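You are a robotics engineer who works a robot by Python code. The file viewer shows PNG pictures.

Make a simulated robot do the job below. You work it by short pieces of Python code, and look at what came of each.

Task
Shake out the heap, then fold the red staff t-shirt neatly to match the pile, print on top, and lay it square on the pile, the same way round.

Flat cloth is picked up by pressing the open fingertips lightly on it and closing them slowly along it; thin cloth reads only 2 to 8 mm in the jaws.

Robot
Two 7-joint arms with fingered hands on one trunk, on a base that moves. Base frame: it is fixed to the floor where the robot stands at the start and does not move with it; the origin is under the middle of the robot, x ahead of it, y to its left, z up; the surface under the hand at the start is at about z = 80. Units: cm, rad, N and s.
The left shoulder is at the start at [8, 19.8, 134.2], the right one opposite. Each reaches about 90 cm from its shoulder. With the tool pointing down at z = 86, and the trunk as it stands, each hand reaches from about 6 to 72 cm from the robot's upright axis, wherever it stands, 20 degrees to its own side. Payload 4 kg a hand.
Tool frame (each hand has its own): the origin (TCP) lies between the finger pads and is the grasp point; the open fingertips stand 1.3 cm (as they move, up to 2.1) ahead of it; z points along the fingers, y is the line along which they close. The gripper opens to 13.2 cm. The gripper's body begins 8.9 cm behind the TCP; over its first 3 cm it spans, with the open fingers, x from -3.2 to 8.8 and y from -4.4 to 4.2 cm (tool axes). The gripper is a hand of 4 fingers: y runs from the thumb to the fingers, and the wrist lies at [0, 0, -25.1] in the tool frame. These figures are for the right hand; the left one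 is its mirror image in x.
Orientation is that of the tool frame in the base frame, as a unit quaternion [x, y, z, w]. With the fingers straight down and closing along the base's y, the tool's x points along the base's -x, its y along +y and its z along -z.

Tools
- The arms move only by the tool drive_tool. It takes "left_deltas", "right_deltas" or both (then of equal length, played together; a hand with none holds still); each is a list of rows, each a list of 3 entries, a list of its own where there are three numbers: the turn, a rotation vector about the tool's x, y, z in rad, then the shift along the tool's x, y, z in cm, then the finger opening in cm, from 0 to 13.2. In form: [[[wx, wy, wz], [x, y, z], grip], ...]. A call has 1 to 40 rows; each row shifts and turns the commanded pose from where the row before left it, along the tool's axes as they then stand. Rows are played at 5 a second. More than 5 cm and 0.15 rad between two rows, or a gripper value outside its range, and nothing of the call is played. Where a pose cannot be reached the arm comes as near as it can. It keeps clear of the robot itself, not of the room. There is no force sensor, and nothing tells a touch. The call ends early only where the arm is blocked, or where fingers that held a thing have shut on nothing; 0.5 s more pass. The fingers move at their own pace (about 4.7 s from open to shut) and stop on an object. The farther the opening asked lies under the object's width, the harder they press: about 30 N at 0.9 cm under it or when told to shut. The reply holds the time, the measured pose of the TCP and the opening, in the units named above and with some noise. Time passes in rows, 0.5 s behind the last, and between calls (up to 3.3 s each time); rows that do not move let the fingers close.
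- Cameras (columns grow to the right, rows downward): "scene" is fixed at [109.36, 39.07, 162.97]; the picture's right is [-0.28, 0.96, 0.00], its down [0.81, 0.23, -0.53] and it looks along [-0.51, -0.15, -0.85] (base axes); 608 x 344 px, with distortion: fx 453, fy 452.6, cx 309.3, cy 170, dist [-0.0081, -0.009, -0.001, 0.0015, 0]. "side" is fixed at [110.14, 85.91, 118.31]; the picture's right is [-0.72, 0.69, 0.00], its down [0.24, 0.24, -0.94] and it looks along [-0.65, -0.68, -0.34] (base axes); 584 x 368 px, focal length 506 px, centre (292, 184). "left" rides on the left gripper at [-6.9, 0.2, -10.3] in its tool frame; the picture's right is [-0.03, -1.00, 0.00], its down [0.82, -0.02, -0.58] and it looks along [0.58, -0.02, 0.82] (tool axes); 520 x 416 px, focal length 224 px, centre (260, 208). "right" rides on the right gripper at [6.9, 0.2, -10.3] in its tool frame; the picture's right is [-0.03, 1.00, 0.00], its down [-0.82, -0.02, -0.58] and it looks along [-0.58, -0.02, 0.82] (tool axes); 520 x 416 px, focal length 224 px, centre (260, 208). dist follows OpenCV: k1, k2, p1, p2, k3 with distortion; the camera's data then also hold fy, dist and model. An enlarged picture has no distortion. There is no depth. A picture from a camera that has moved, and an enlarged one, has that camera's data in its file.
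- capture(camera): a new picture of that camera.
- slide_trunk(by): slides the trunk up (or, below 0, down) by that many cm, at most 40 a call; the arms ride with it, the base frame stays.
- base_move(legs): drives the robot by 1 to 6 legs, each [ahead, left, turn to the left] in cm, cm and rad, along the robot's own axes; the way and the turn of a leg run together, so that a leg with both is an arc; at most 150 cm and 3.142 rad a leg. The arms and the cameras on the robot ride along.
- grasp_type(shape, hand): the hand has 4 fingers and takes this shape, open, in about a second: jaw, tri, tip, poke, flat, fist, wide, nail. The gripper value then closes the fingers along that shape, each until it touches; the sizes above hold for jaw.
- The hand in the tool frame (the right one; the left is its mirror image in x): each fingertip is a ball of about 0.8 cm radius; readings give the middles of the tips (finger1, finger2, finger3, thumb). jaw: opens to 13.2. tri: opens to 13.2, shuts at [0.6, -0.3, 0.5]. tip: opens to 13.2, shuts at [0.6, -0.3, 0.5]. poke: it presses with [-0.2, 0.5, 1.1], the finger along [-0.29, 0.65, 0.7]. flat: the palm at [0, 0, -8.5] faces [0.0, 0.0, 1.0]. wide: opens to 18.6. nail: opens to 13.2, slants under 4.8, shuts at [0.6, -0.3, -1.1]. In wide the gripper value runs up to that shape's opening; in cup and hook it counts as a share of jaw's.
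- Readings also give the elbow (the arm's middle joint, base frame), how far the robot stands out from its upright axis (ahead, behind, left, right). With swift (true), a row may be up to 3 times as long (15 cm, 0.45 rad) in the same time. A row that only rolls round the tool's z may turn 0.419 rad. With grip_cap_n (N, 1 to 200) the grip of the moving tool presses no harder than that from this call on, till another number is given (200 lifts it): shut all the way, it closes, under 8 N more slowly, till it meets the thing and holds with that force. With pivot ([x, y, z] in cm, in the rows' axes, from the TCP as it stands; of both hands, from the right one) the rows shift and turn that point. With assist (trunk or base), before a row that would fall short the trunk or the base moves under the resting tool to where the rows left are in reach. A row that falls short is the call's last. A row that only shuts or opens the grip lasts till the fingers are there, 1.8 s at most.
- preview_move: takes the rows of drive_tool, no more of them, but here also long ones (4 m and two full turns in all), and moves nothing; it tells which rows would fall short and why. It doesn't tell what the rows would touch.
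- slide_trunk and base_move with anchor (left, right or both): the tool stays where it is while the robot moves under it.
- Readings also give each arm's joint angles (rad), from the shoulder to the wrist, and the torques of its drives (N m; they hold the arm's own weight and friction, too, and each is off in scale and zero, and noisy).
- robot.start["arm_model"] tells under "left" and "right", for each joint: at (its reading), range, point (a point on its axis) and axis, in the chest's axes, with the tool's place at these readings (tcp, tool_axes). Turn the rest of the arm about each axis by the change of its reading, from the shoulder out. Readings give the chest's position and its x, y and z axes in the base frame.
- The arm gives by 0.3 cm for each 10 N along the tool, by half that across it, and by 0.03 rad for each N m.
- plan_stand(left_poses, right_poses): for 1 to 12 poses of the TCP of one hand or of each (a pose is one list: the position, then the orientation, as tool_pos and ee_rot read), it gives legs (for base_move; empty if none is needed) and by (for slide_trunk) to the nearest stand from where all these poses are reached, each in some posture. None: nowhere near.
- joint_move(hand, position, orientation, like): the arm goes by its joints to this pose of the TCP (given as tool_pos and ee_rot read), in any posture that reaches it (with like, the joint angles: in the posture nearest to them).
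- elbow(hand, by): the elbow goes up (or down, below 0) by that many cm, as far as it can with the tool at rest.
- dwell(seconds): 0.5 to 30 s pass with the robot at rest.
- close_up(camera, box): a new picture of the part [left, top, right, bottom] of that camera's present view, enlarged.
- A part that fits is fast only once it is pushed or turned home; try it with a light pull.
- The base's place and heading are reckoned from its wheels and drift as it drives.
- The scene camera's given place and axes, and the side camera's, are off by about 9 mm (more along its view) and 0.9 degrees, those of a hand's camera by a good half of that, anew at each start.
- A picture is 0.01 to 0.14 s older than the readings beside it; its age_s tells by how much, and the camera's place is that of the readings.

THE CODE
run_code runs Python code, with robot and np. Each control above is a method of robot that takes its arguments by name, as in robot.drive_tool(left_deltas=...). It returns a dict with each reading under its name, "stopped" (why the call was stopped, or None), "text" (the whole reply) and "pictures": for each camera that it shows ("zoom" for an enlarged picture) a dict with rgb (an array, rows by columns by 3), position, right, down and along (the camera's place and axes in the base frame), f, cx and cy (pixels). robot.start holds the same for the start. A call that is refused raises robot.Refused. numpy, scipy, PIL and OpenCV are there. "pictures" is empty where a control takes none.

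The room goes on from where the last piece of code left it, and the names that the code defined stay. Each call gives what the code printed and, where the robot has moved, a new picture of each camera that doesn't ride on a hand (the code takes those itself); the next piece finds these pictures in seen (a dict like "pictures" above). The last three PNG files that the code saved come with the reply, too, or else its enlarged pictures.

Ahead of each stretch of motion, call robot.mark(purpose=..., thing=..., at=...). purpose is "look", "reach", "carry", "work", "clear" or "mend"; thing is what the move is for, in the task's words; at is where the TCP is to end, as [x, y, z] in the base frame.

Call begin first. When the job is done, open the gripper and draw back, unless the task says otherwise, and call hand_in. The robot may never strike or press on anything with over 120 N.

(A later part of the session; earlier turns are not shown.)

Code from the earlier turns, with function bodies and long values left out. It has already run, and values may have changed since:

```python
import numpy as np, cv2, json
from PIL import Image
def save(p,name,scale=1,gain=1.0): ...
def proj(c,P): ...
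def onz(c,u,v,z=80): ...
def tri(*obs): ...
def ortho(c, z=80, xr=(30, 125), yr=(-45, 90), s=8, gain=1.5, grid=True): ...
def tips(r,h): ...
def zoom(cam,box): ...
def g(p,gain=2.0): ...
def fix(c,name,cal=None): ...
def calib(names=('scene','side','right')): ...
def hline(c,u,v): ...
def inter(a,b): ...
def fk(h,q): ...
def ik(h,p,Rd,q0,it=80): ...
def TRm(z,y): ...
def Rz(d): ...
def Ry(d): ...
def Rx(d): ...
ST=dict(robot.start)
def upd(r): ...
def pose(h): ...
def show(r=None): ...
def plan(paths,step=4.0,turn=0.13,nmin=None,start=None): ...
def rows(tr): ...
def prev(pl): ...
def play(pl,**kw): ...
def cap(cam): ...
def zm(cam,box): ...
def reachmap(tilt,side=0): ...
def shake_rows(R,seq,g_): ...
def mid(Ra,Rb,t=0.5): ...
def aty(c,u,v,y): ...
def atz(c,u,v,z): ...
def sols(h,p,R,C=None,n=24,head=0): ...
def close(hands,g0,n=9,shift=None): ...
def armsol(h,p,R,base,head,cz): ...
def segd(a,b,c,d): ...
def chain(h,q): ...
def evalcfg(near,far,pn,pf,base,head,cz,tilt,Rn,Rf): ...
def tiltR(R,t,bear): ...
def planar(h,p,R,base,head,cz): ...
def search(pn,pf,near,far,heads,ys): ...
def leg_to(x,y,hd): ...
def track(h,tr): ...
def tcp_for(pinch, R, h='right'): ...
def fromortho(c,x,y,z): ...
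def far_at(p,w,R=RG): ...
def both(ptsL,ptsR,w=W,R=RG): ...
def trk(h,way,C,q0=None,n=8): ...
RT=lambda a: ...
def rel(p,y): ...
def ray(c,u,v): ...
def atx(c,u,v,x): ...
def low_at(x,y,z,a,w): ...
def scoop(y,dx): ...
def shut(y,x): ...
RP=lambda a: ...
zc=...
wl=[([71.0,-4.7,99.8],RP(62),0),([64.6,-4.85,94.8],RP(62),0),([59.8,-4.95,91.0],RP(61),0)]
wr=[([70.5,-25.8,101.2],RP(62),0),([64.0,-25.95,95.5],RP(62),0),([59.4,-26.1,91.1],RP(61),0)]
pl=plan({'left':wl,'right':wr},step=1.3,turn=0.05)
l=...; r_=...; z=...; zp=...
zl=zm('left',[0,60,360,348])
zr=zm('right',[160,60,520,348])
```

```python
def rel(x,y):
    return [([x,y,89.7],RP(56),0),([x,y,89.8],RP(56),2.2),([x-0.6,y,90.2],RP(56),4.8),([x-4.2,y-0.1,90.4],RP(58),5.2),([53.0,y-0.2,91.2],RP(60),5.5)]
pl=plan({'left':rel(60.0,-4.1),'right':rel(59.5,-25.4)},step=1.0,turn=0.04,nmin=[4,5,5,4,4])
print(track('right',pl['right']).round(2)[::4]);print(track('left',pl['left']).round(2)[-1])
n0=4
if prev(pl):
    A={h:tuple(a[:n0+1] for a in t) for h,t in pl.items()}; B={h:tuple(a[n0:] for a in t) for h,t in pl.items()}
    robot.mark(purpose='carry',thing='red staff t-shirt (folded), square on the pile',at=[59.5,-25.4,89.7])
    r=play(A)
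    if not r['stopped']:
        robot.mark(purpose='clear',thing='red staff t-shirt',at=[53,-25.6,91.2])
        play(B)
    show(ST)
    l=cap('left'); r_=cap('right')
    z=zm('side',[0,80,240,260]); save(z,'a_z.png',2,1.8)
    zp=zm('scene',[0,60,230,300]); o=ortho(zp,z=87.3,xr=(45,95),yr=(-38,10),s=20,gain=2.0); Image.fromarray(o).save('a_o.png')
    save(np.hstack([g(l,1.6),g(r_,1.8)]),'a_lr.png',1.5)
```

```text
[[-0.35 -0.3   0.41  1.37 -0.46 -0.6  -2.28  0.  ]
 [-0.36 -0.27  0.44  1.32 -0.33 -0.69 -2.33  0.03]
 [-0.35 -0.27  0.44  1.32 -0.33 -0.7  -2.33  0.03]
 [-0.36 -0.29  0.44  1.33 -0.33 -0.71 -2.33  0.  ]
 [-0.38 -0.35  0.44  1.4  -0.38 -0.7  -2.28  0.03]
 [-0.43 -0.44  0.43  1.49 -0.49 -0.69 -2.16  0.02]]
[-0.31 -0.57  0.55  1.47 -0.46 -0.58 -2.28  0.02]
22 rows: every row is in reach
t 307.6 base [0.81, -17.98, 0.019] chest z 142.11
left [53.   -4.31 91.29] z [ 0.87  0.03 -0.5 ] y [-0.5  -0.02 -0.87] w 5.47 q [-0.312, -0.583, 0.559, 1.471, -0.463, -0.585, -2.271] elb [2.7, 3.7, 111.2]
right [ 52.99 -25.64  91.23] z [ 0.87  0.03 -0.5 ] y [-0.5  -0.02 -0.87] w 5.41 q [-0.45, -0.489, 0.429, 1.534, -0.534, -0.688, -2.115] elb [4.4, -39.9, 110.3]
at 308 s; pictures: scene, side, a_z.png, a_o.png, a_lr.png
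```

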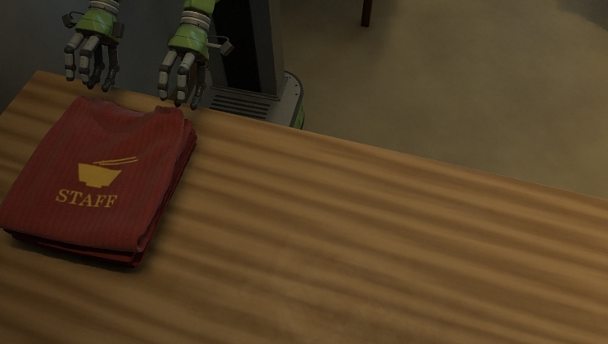

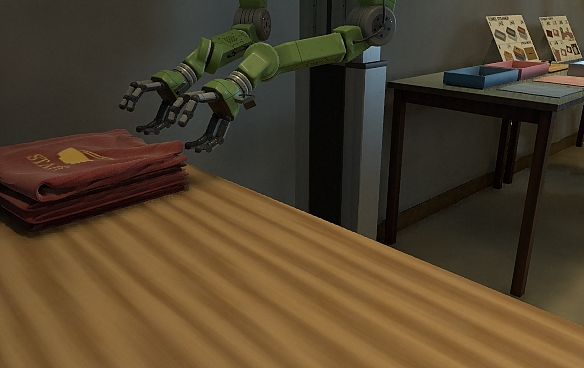

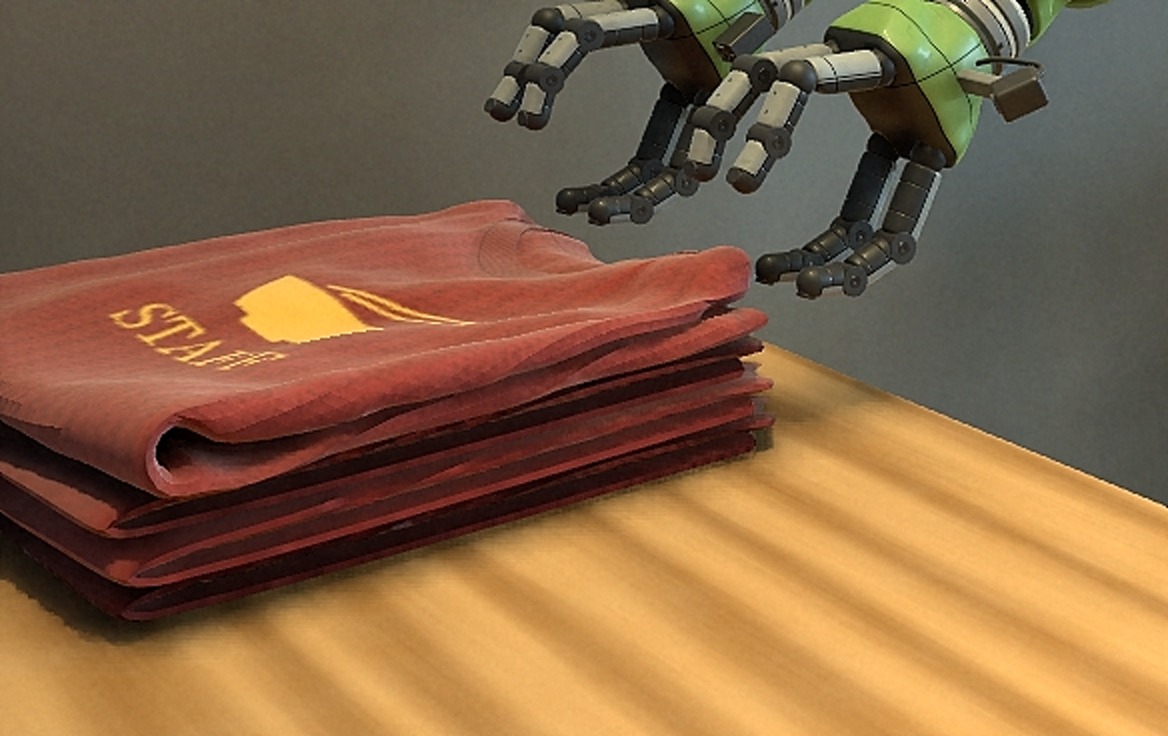

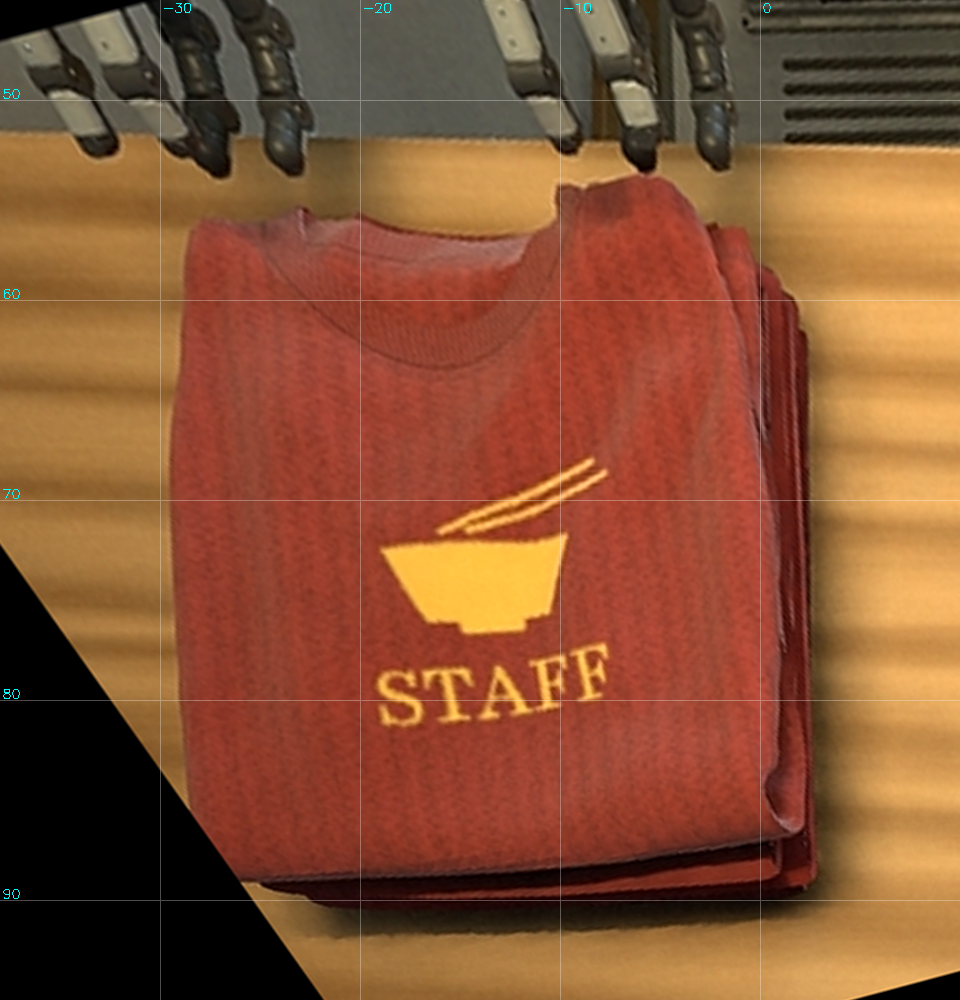

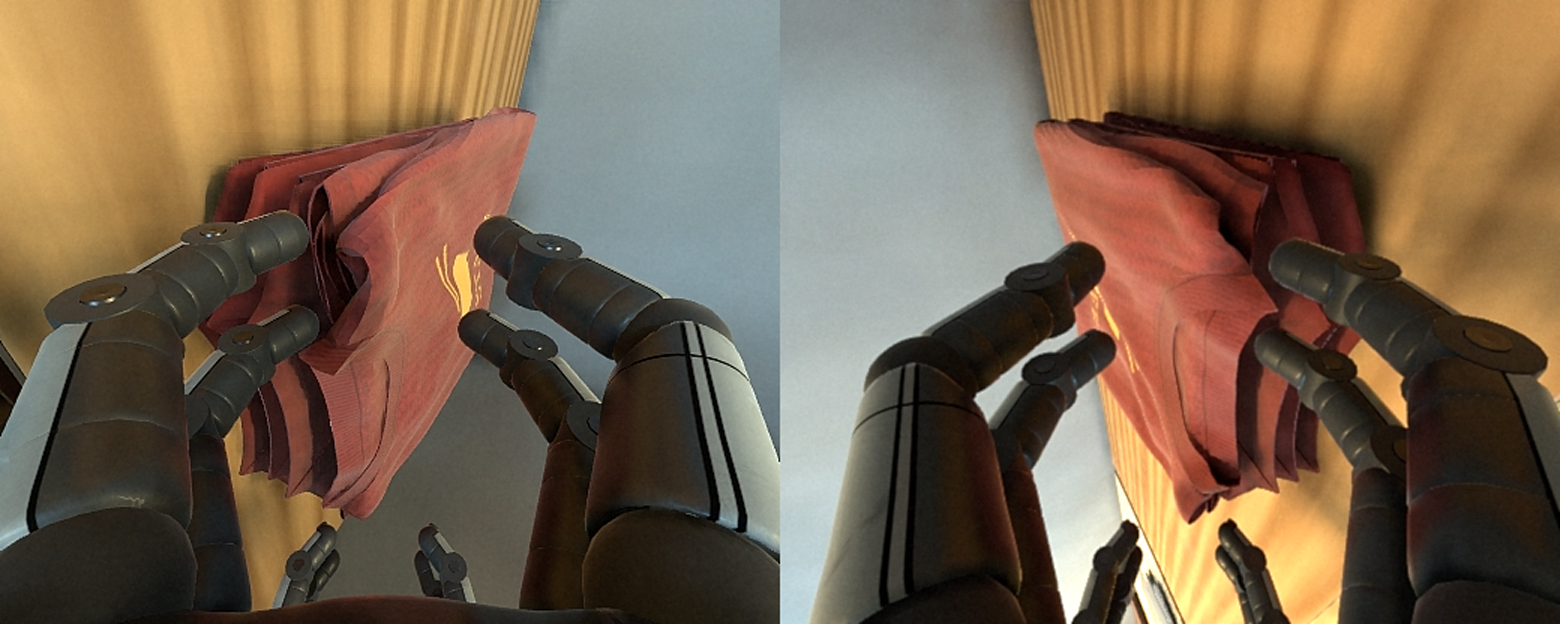

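```python
zl=zm('left',[110,50,380,350]); save(zl,'a_zl.png',2,1.8)
zr=zm('right',[140,60,410,360]); save(zr,'a_zr.png',2,2.0)
zs=zm('side',[100,115,200,195]); save(zs,'a_zs.png',2,1.9)
sp=lambda x,y: proj(zp,[x,y,87.3])
print('L shoulder top',tri((zp,*sp(54.0,-5.2)),(z,735/2,250/2)))
print('L hem corner',tri((zp,*sp(56.4,-1.0)),(z,766/2,316/2)))
print('R shoulder',tri((zp,*sp(56.1,-28.2)),(z,500/2,201/2)))
print('print',tri((zp,*sp(72.4,-18.9)),(z,291/2,276/2)),tri((zp,*sp(71.7,-9.7)),(z,382/2,328/2)))
print('fold L top',tri((zp,*sp(84.3,0.2)),(z,175/2,420/2)),'bottom',tri((zp,*sp(86.6,1.6)),(z,172/2,496/2)))
```

```text
L shoulder top (array([56.07, -3.64, 90.02]), [np.float64(0.10369440803242701), np.float64(0.10369440803243864)])
L hem corner (array([56.23, -1.13, 87.07]), [np.float64(0.003593267404360356), np.float64(0.003593267404351279)])
R shoulder (array([ 57.23, -27.01,  88.66]), [np.float64(0.17519300170484436), np.float64(0.17519300170486046)])
print (array([ 73.27, -17.42,  89.25]), [np.float64(0.05365782033270746), np.float64(0.05365782033269847)]) (array([72.25, -9.12, 88.23]), [np.float64(0.09632343829930907), np.float64(0.0963234382993252)])
fold L top (array([85.12,  1.35, 89.57]), [np.float64(0.09450962802157982), np.float64(0.09450962802157488)]) bottom (array([86.07,  1.17, 86.38]), [np.float64(0.25851440245296625), np.float64(0.25851440245299456)])
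at 308 s; pictures: a_zl.png, a_zr.png, a_zs.png
```

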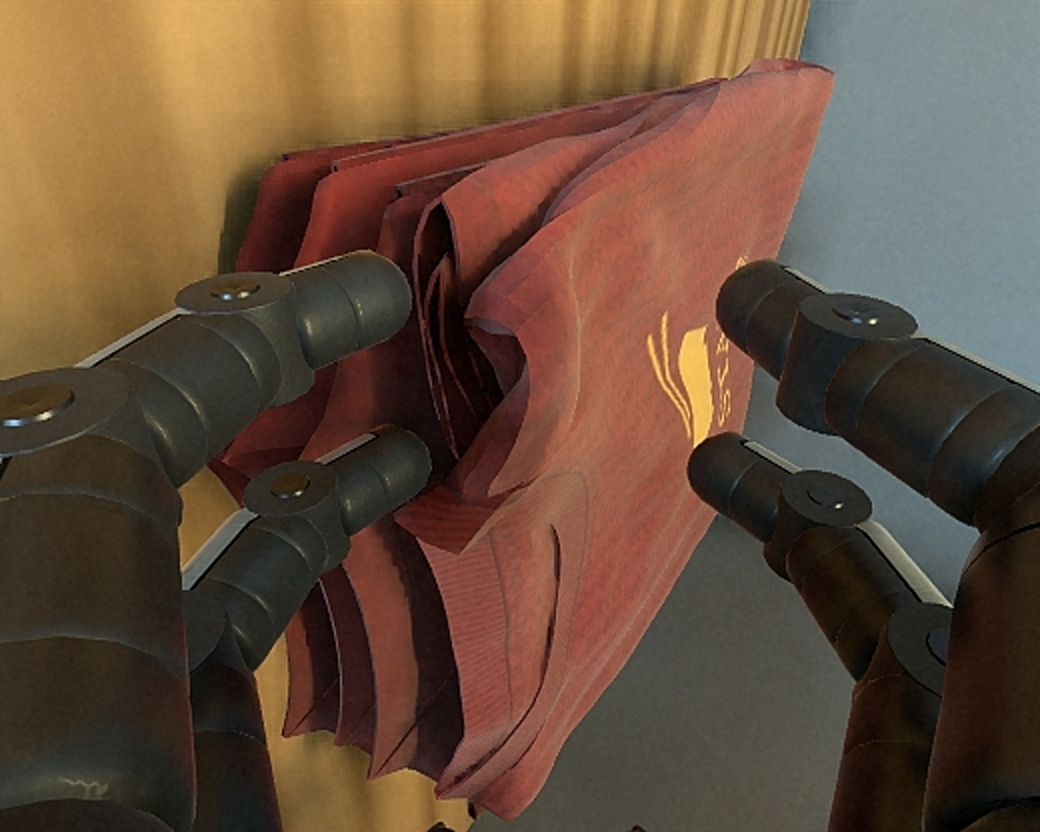

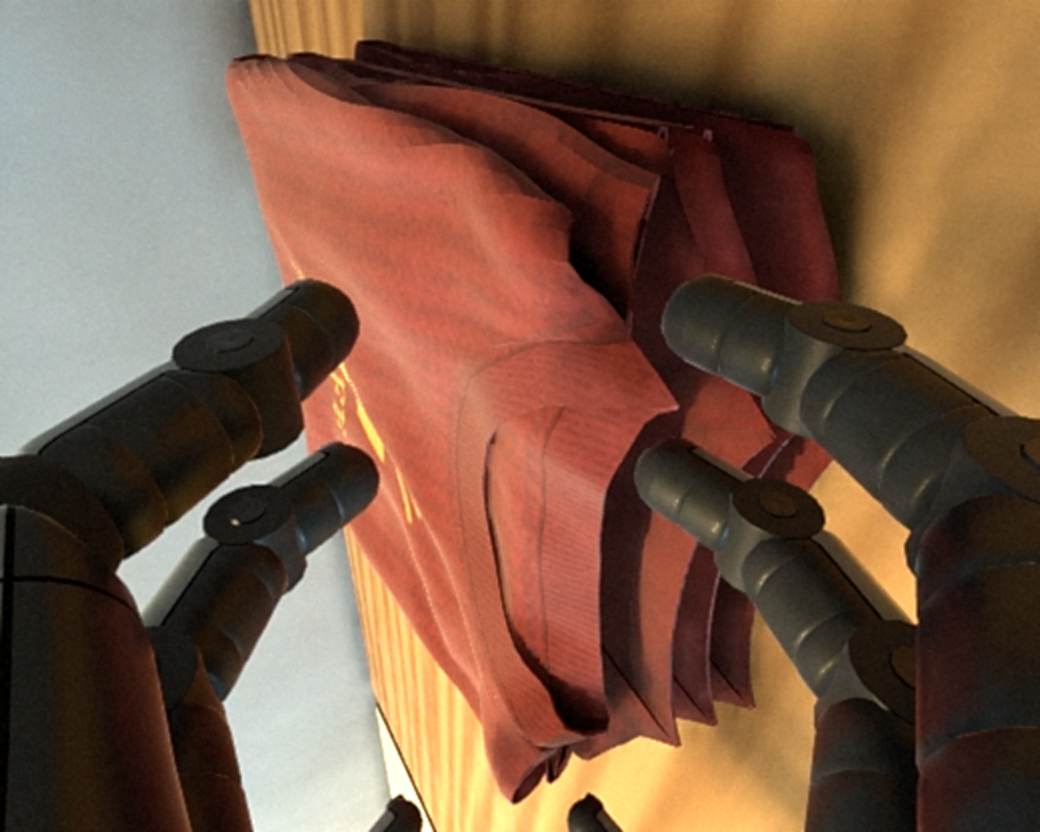

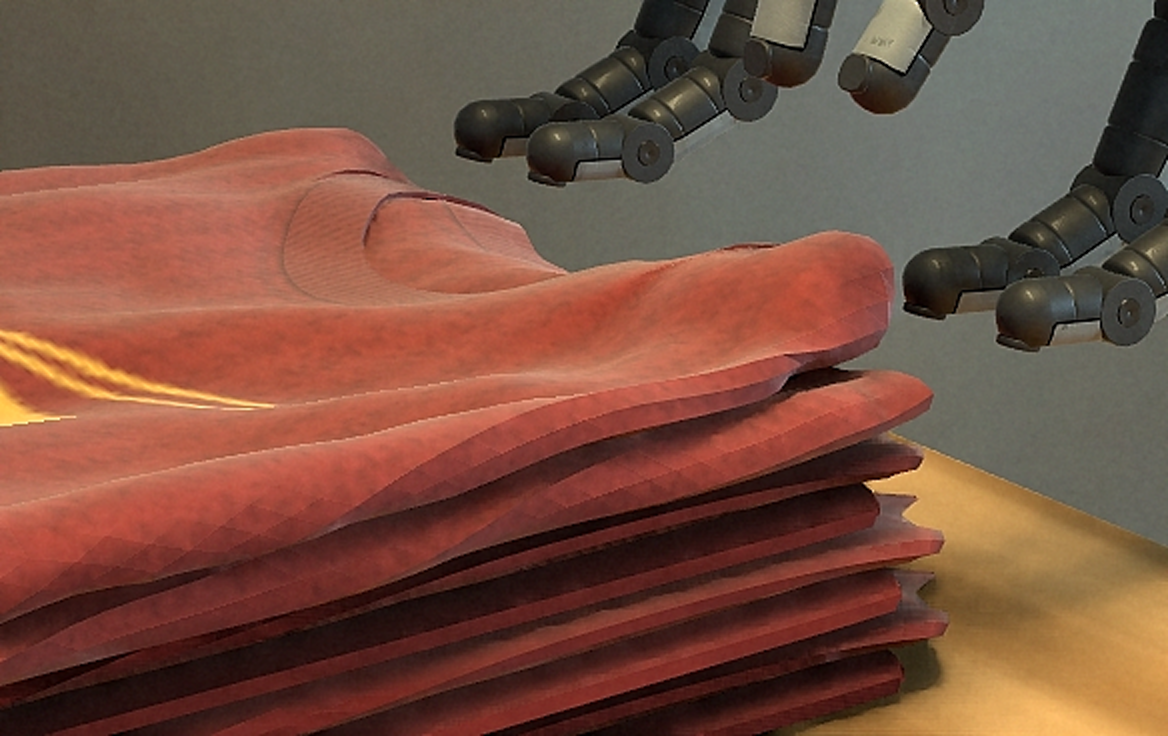

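```python
print('arch (odo)', tri((zl,525/2,365/2),(zr,500/2,790/2)), 'corner', tri((zl,467/2,320/2),(zr,515/2,802/2)), 'neck tip',tri((zl,393/2,517/2),(zr,607/2,728/2)))
wl=[([53.6,-5.2,93.9],RP(61),5.5),([56.6,-6.3,94.7],RP(61),5.5),([58.8,-6.6,93.2],RP(60),5.5),([58.8,-5.6,91.2],RP(60),5.5),([58.4,-1.6,91.0],RP(60),5.5),([57.5,1.0,93.5],RP(60),6.5),([56.0,2.0,96.0],RP(62),8.0)]
pl=plan({'left':wl},step=1.0,turn=0.05)
print(track('left',pl['left']).round(2)[::2]); prev(pl)
```

```text
arch (odo) (array([54.55, -4.04, 89.66]), [np.float64(0.3185124446456713), np.float64(0.31851244464569034)]) corner (array([53.98, -2.95, 88.88]), [np.float64(0.6111204731725287), np.float64(0.6111204731725148)]) neck tip (array([52.83, -8.9 , 86.31]), [np.float64(0.07476939787011605), np.float64(0.07476939787014868)])
[[-0.31 -0.58  0.56  1.46 -0.45 -0.58 -2.28  0.  ]
 [-0.33 -0.59  0.59  1.5  -0.43 -0.64 -2.28  0.01]
 [-0.34 -0.57  0.61  1.49 -0.42 -0.67 -2.27  0.01]
 [-0.34 -0.51  0.61  1.44 -0.4  -0.69 -2.29  0.02]
 [-0.33 -0.43  0.6   1.36 -0.38 -0.68 -2.31  0.02]
 [-0.31 -0.39  0.56  1.31 -0.41 -0.62 -2.3   0.02]
 [-0.27 -0.39  0.55  1.3  -0.4  -0.57 -2.36  0.02]
 [-0.2  -0.43  0.58  1.3  -0.3  -0.52 -2.5   0.  ]
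 [-0.14 -0.46  0.6   1.3  -0.2  -0.5  -2.63  0.04]
 [-0.09 -0.51  0.66  1.34 -0.08 -0.52 -2.77  0.05]
 [-0.06 -0.57  0.69  1.4  -0.01 -0.54 -2.84  0.02]
 [-0.04 -0.63  0.71  1.46  0.03 -0.54 -2.88  0.02]]
22 rows: every row is in reach
at 308 s; pictures: scene, side
```

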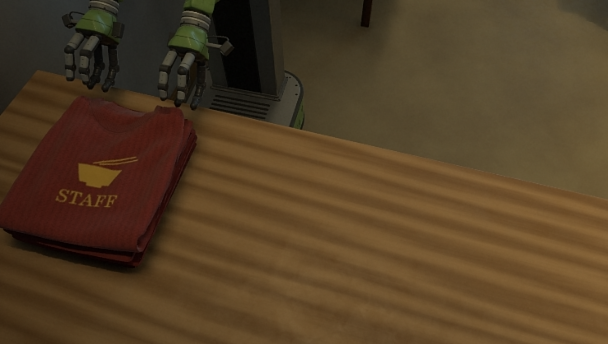

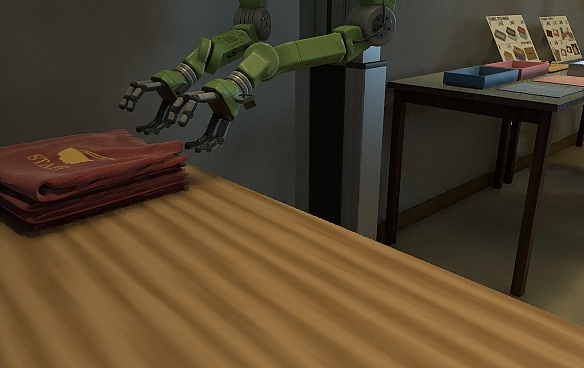

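```python
wl=[([53.8,-5.0,93.9],RP(61),5.5),([56.4,-5.8,94.6],RP(61),5.5),([58.3,-6.0,93.2],RP(60),5.5),([58.3,-5.2,91.2],RP(60),5.5),([58.2,-2.8,91.0],RP(60),5.5),([58.2,-1.2,93.2],RP(60),5.8),([58.2,0.0,96.2],RP(61),7.0)]
pl=plan({'left':wl},step=0.9,turn=0.05)
if prev(pl):
    robot.mark(purpose='work',thing='red staff t-shirt (smooth the left shoulder)',at=[58.2,-2.8,91.0])
    play(pl); show(ST)
    l=cap('left'); r_=cap('right')
    z=zm('side',[0,80,240,260]); save(z,'a_z.png',2,1.8)
    zp=zm('scene',[0,60,230,300]); o=ortho(zp,z=87.8,xr=(45,95),yr=(-38,10),s=20,gain=2.0); Image.fromarray(o).save('a_o.png')
    save(np.hstack([g(l,1.6),g(r_,1.8)]),'a_lr.png',1.5)
```

```text
21 rows: every row is in reach
t 312.4 base [0.81, -17.98, 0.019] chest z 142.11
left [58.22  0.   96.26] z [ 0.87  0.03 -0.49] y [-0.49 -0.02 -0.87] w 6.97 q [-0.11, -0.56, 0.723, 1.417, -0.056, -0.614, -2.737] elb [5.8, 2.2, 111.9]
right [ 53.05 -25.65  91.2 ] z [ 0.87  0.03 -0.5 ] y [-0.5  -0.01 -0.87] w 5.41 q [-0.45, -0.487, 0.429, 1.534, -0.534, -0.688, -2.115] elb [4.4, -39.9, 110.3]
at 312 s; pictures: scene, side, a_z.png, a_o.png, a_lr.png
```

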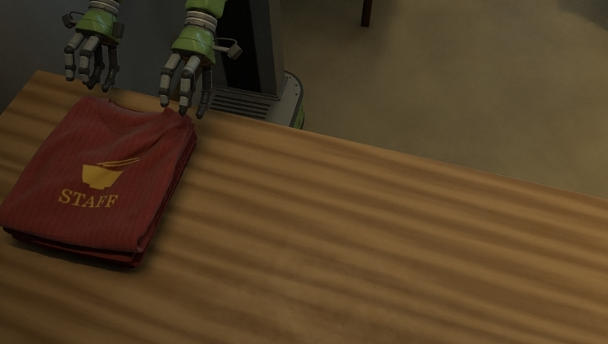

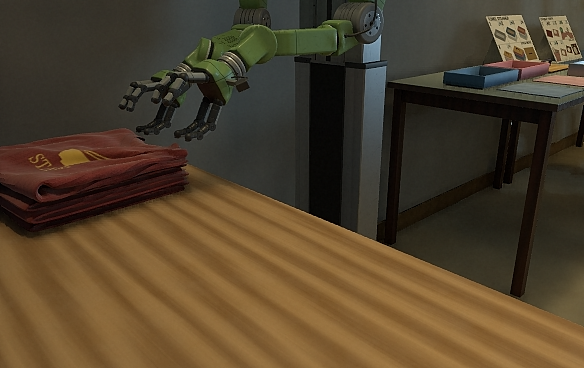

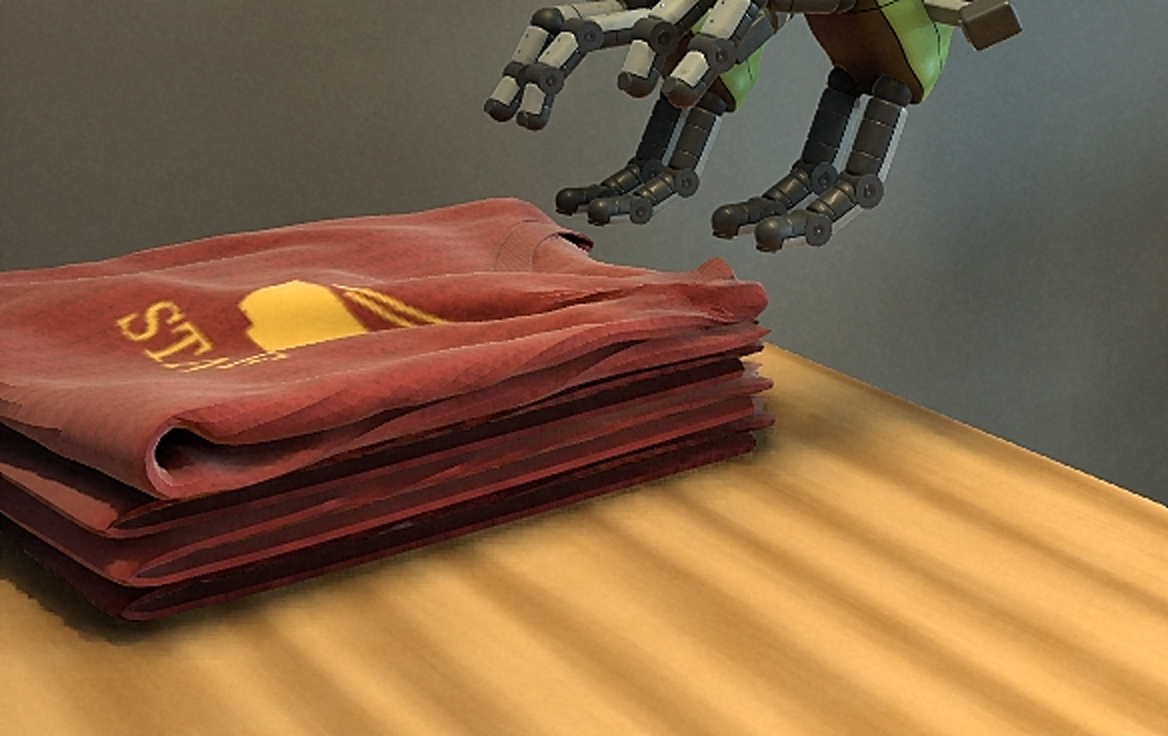

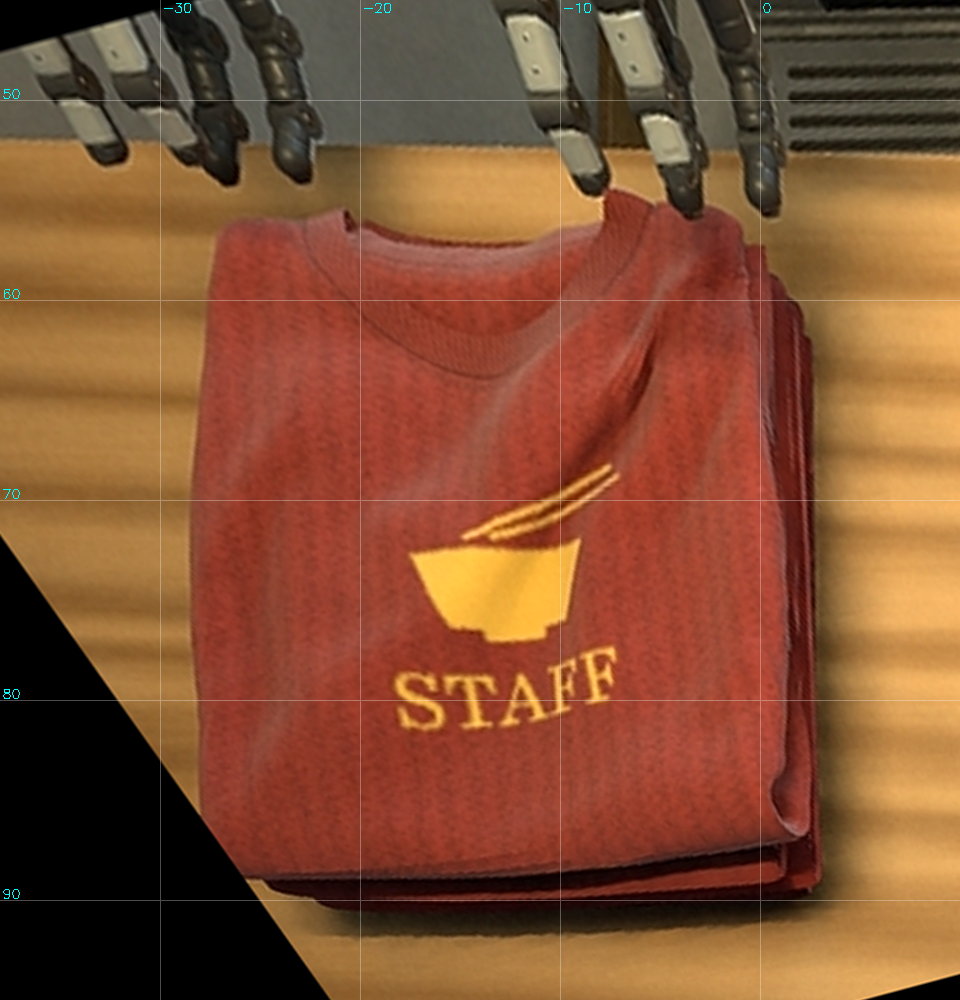

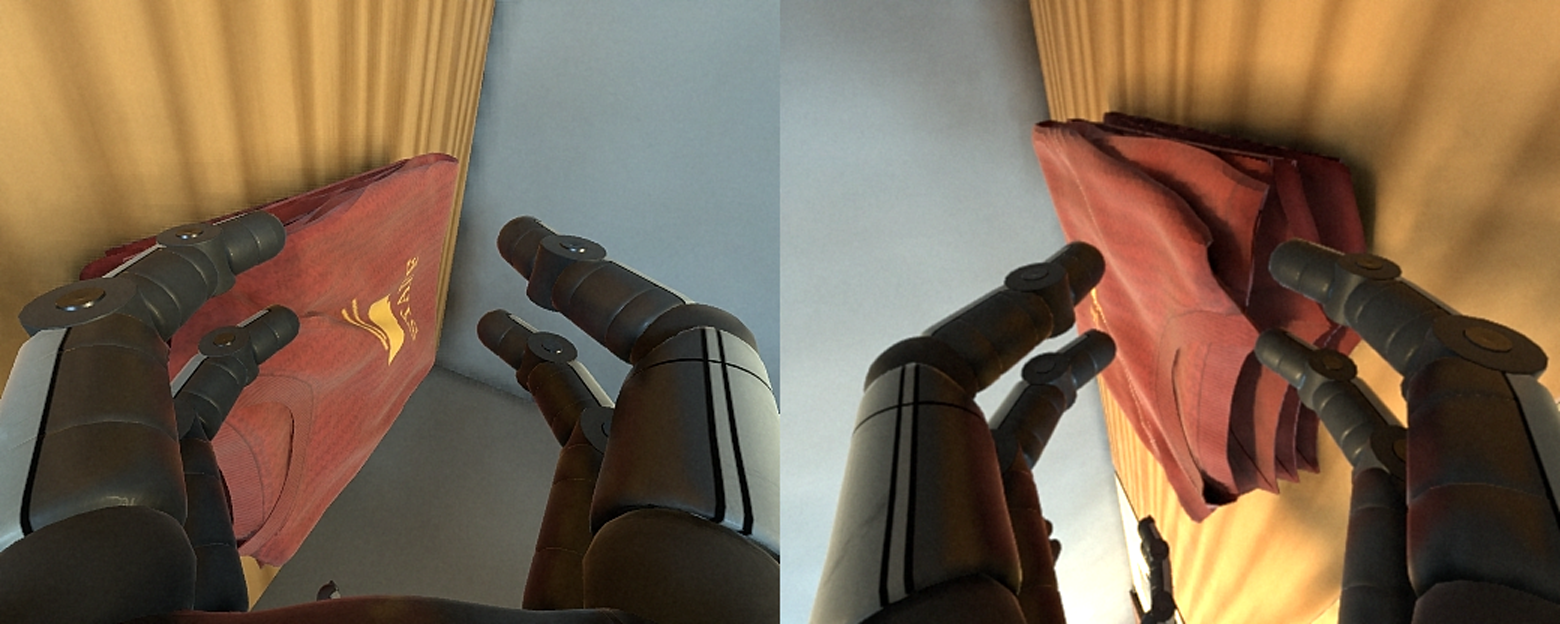

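```python
robot.mark(purpose='clear',thing='red staff t-shirt on the pile',at=[33,-26,91.2])
r=upd(robot.base_move(legs=[[-20,0,0]])); print(r['stopped']); show(ST)
l=cap('left'); r_=cap('right')
z=zm('side',[0,100,220,250]); save(z,'a_z.png',2,1.8)
zp=zm('scene',[0,60,230,300]); o=ortho(zp,z=88,xr=(45,95),yr=(-38,10),s=20,gain=2.0)
pile=np.array([[88.1,0],[88.9,-26.9],[57.2,-28.8],[53.9,-21.8],[53.4,-7.4],[56.2,-1.4]])
cv2.polylines(o,[np.c_[(pile[:,1]+38)*20,(pile[:,0]-45)*20].astype(np.int32)],True,(0,255,255),1)
Image.fromarray(o).save('a_o.png')
zl=zm('left',[170,90,370,290]); zr=zm('right',[150,90,350,290])
save(np.hstack([g(zl,1.7),g(zr,1.9)]),'a_lr.png',1.5)
```

```text
None
t 314.6 base [-19.37, -18.05, 0.016] chest z 142.11
left [37.76 -0.34 96.33] z [ 0.87  0.02 -0.49] y [-0.49 -0.02 -0.87] w 6.97 q [-0.112, -0.56, 0.721, 1.417, -0.059, -0.614, -2.733] elb [-14.5, 2.0, 111.9]
right [ 32.56 -25.96  91.31] z [ 0.87  0.03 -0.5 ] y [-0.5  -0.02 -0.87] w 5.41 q [-0.45, -0.489, 0.429, 1.534, -0.534, -0.688, -2.115] elb [-15.9, -40.1, 110.3]
at 315 s; pictures: scene, side, a_z.png, a_o.png, a_lr.png
```

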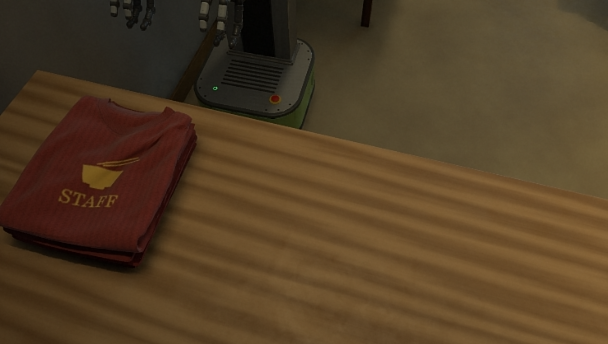

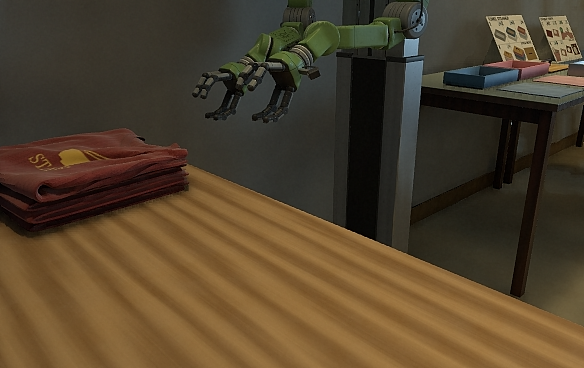

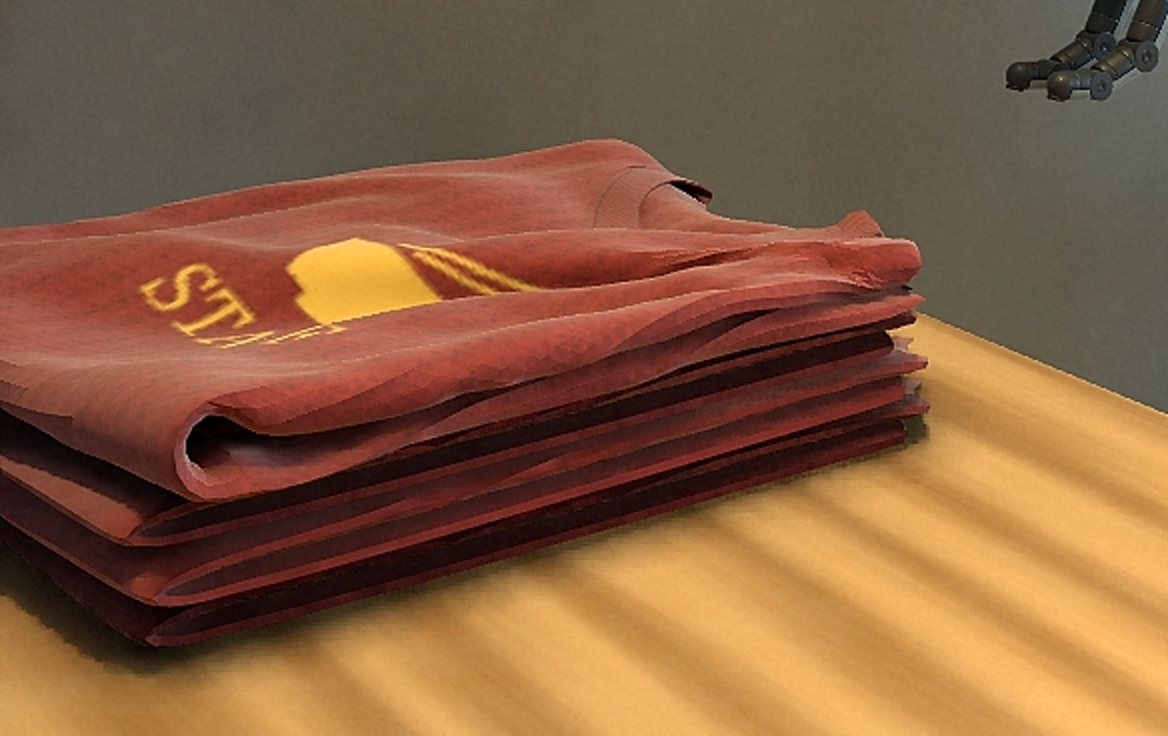

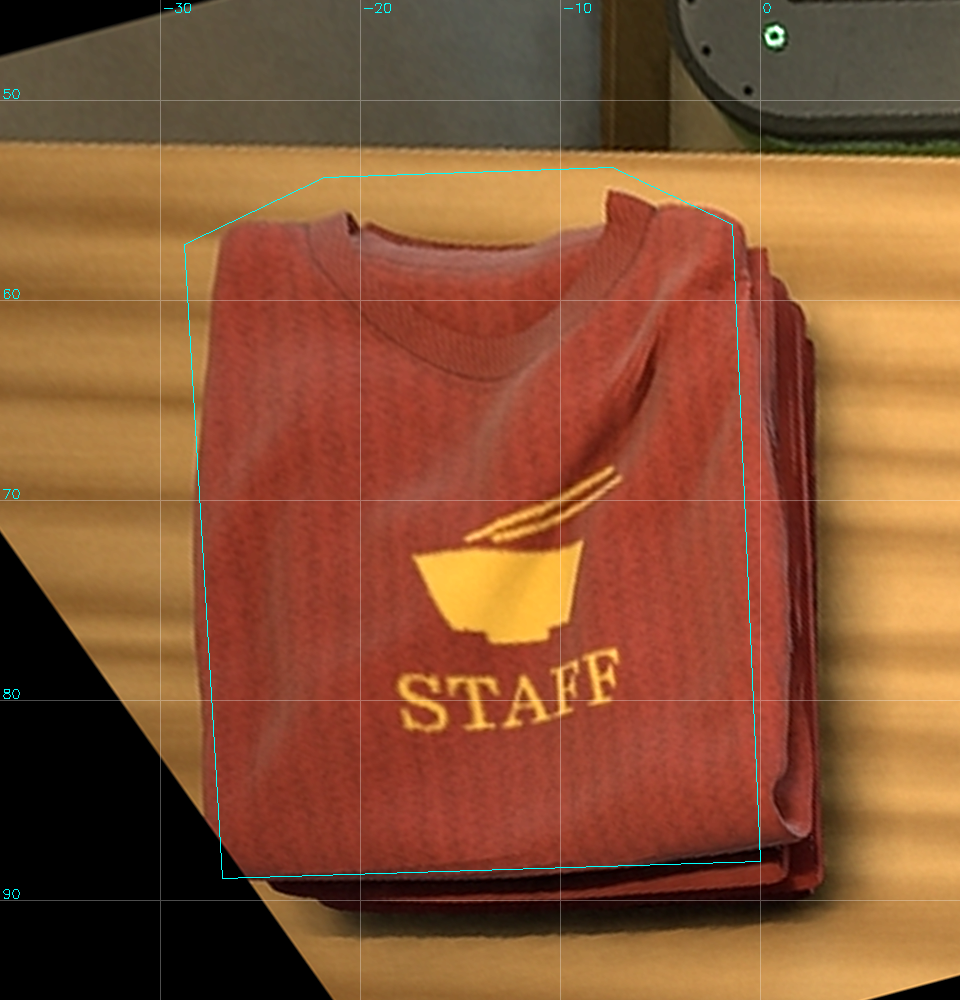

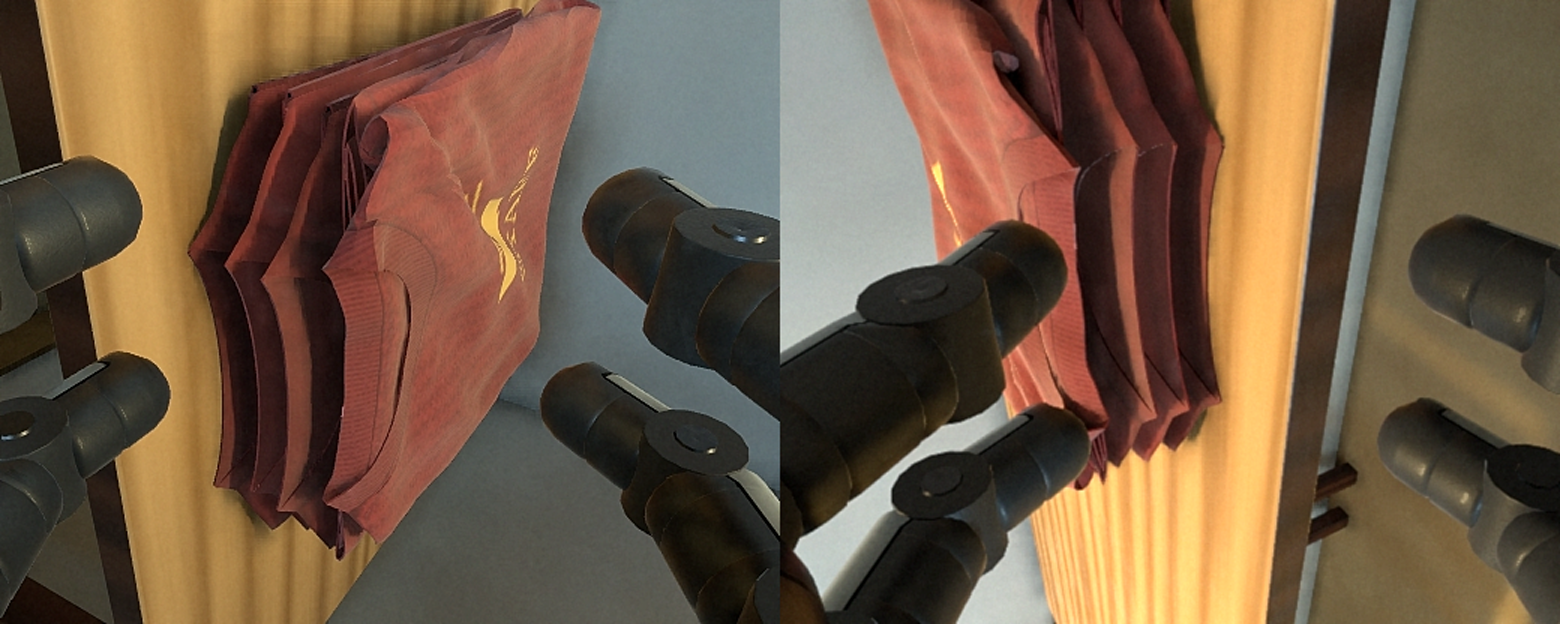

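Request:
hand_in()

```text
Handed in.
```

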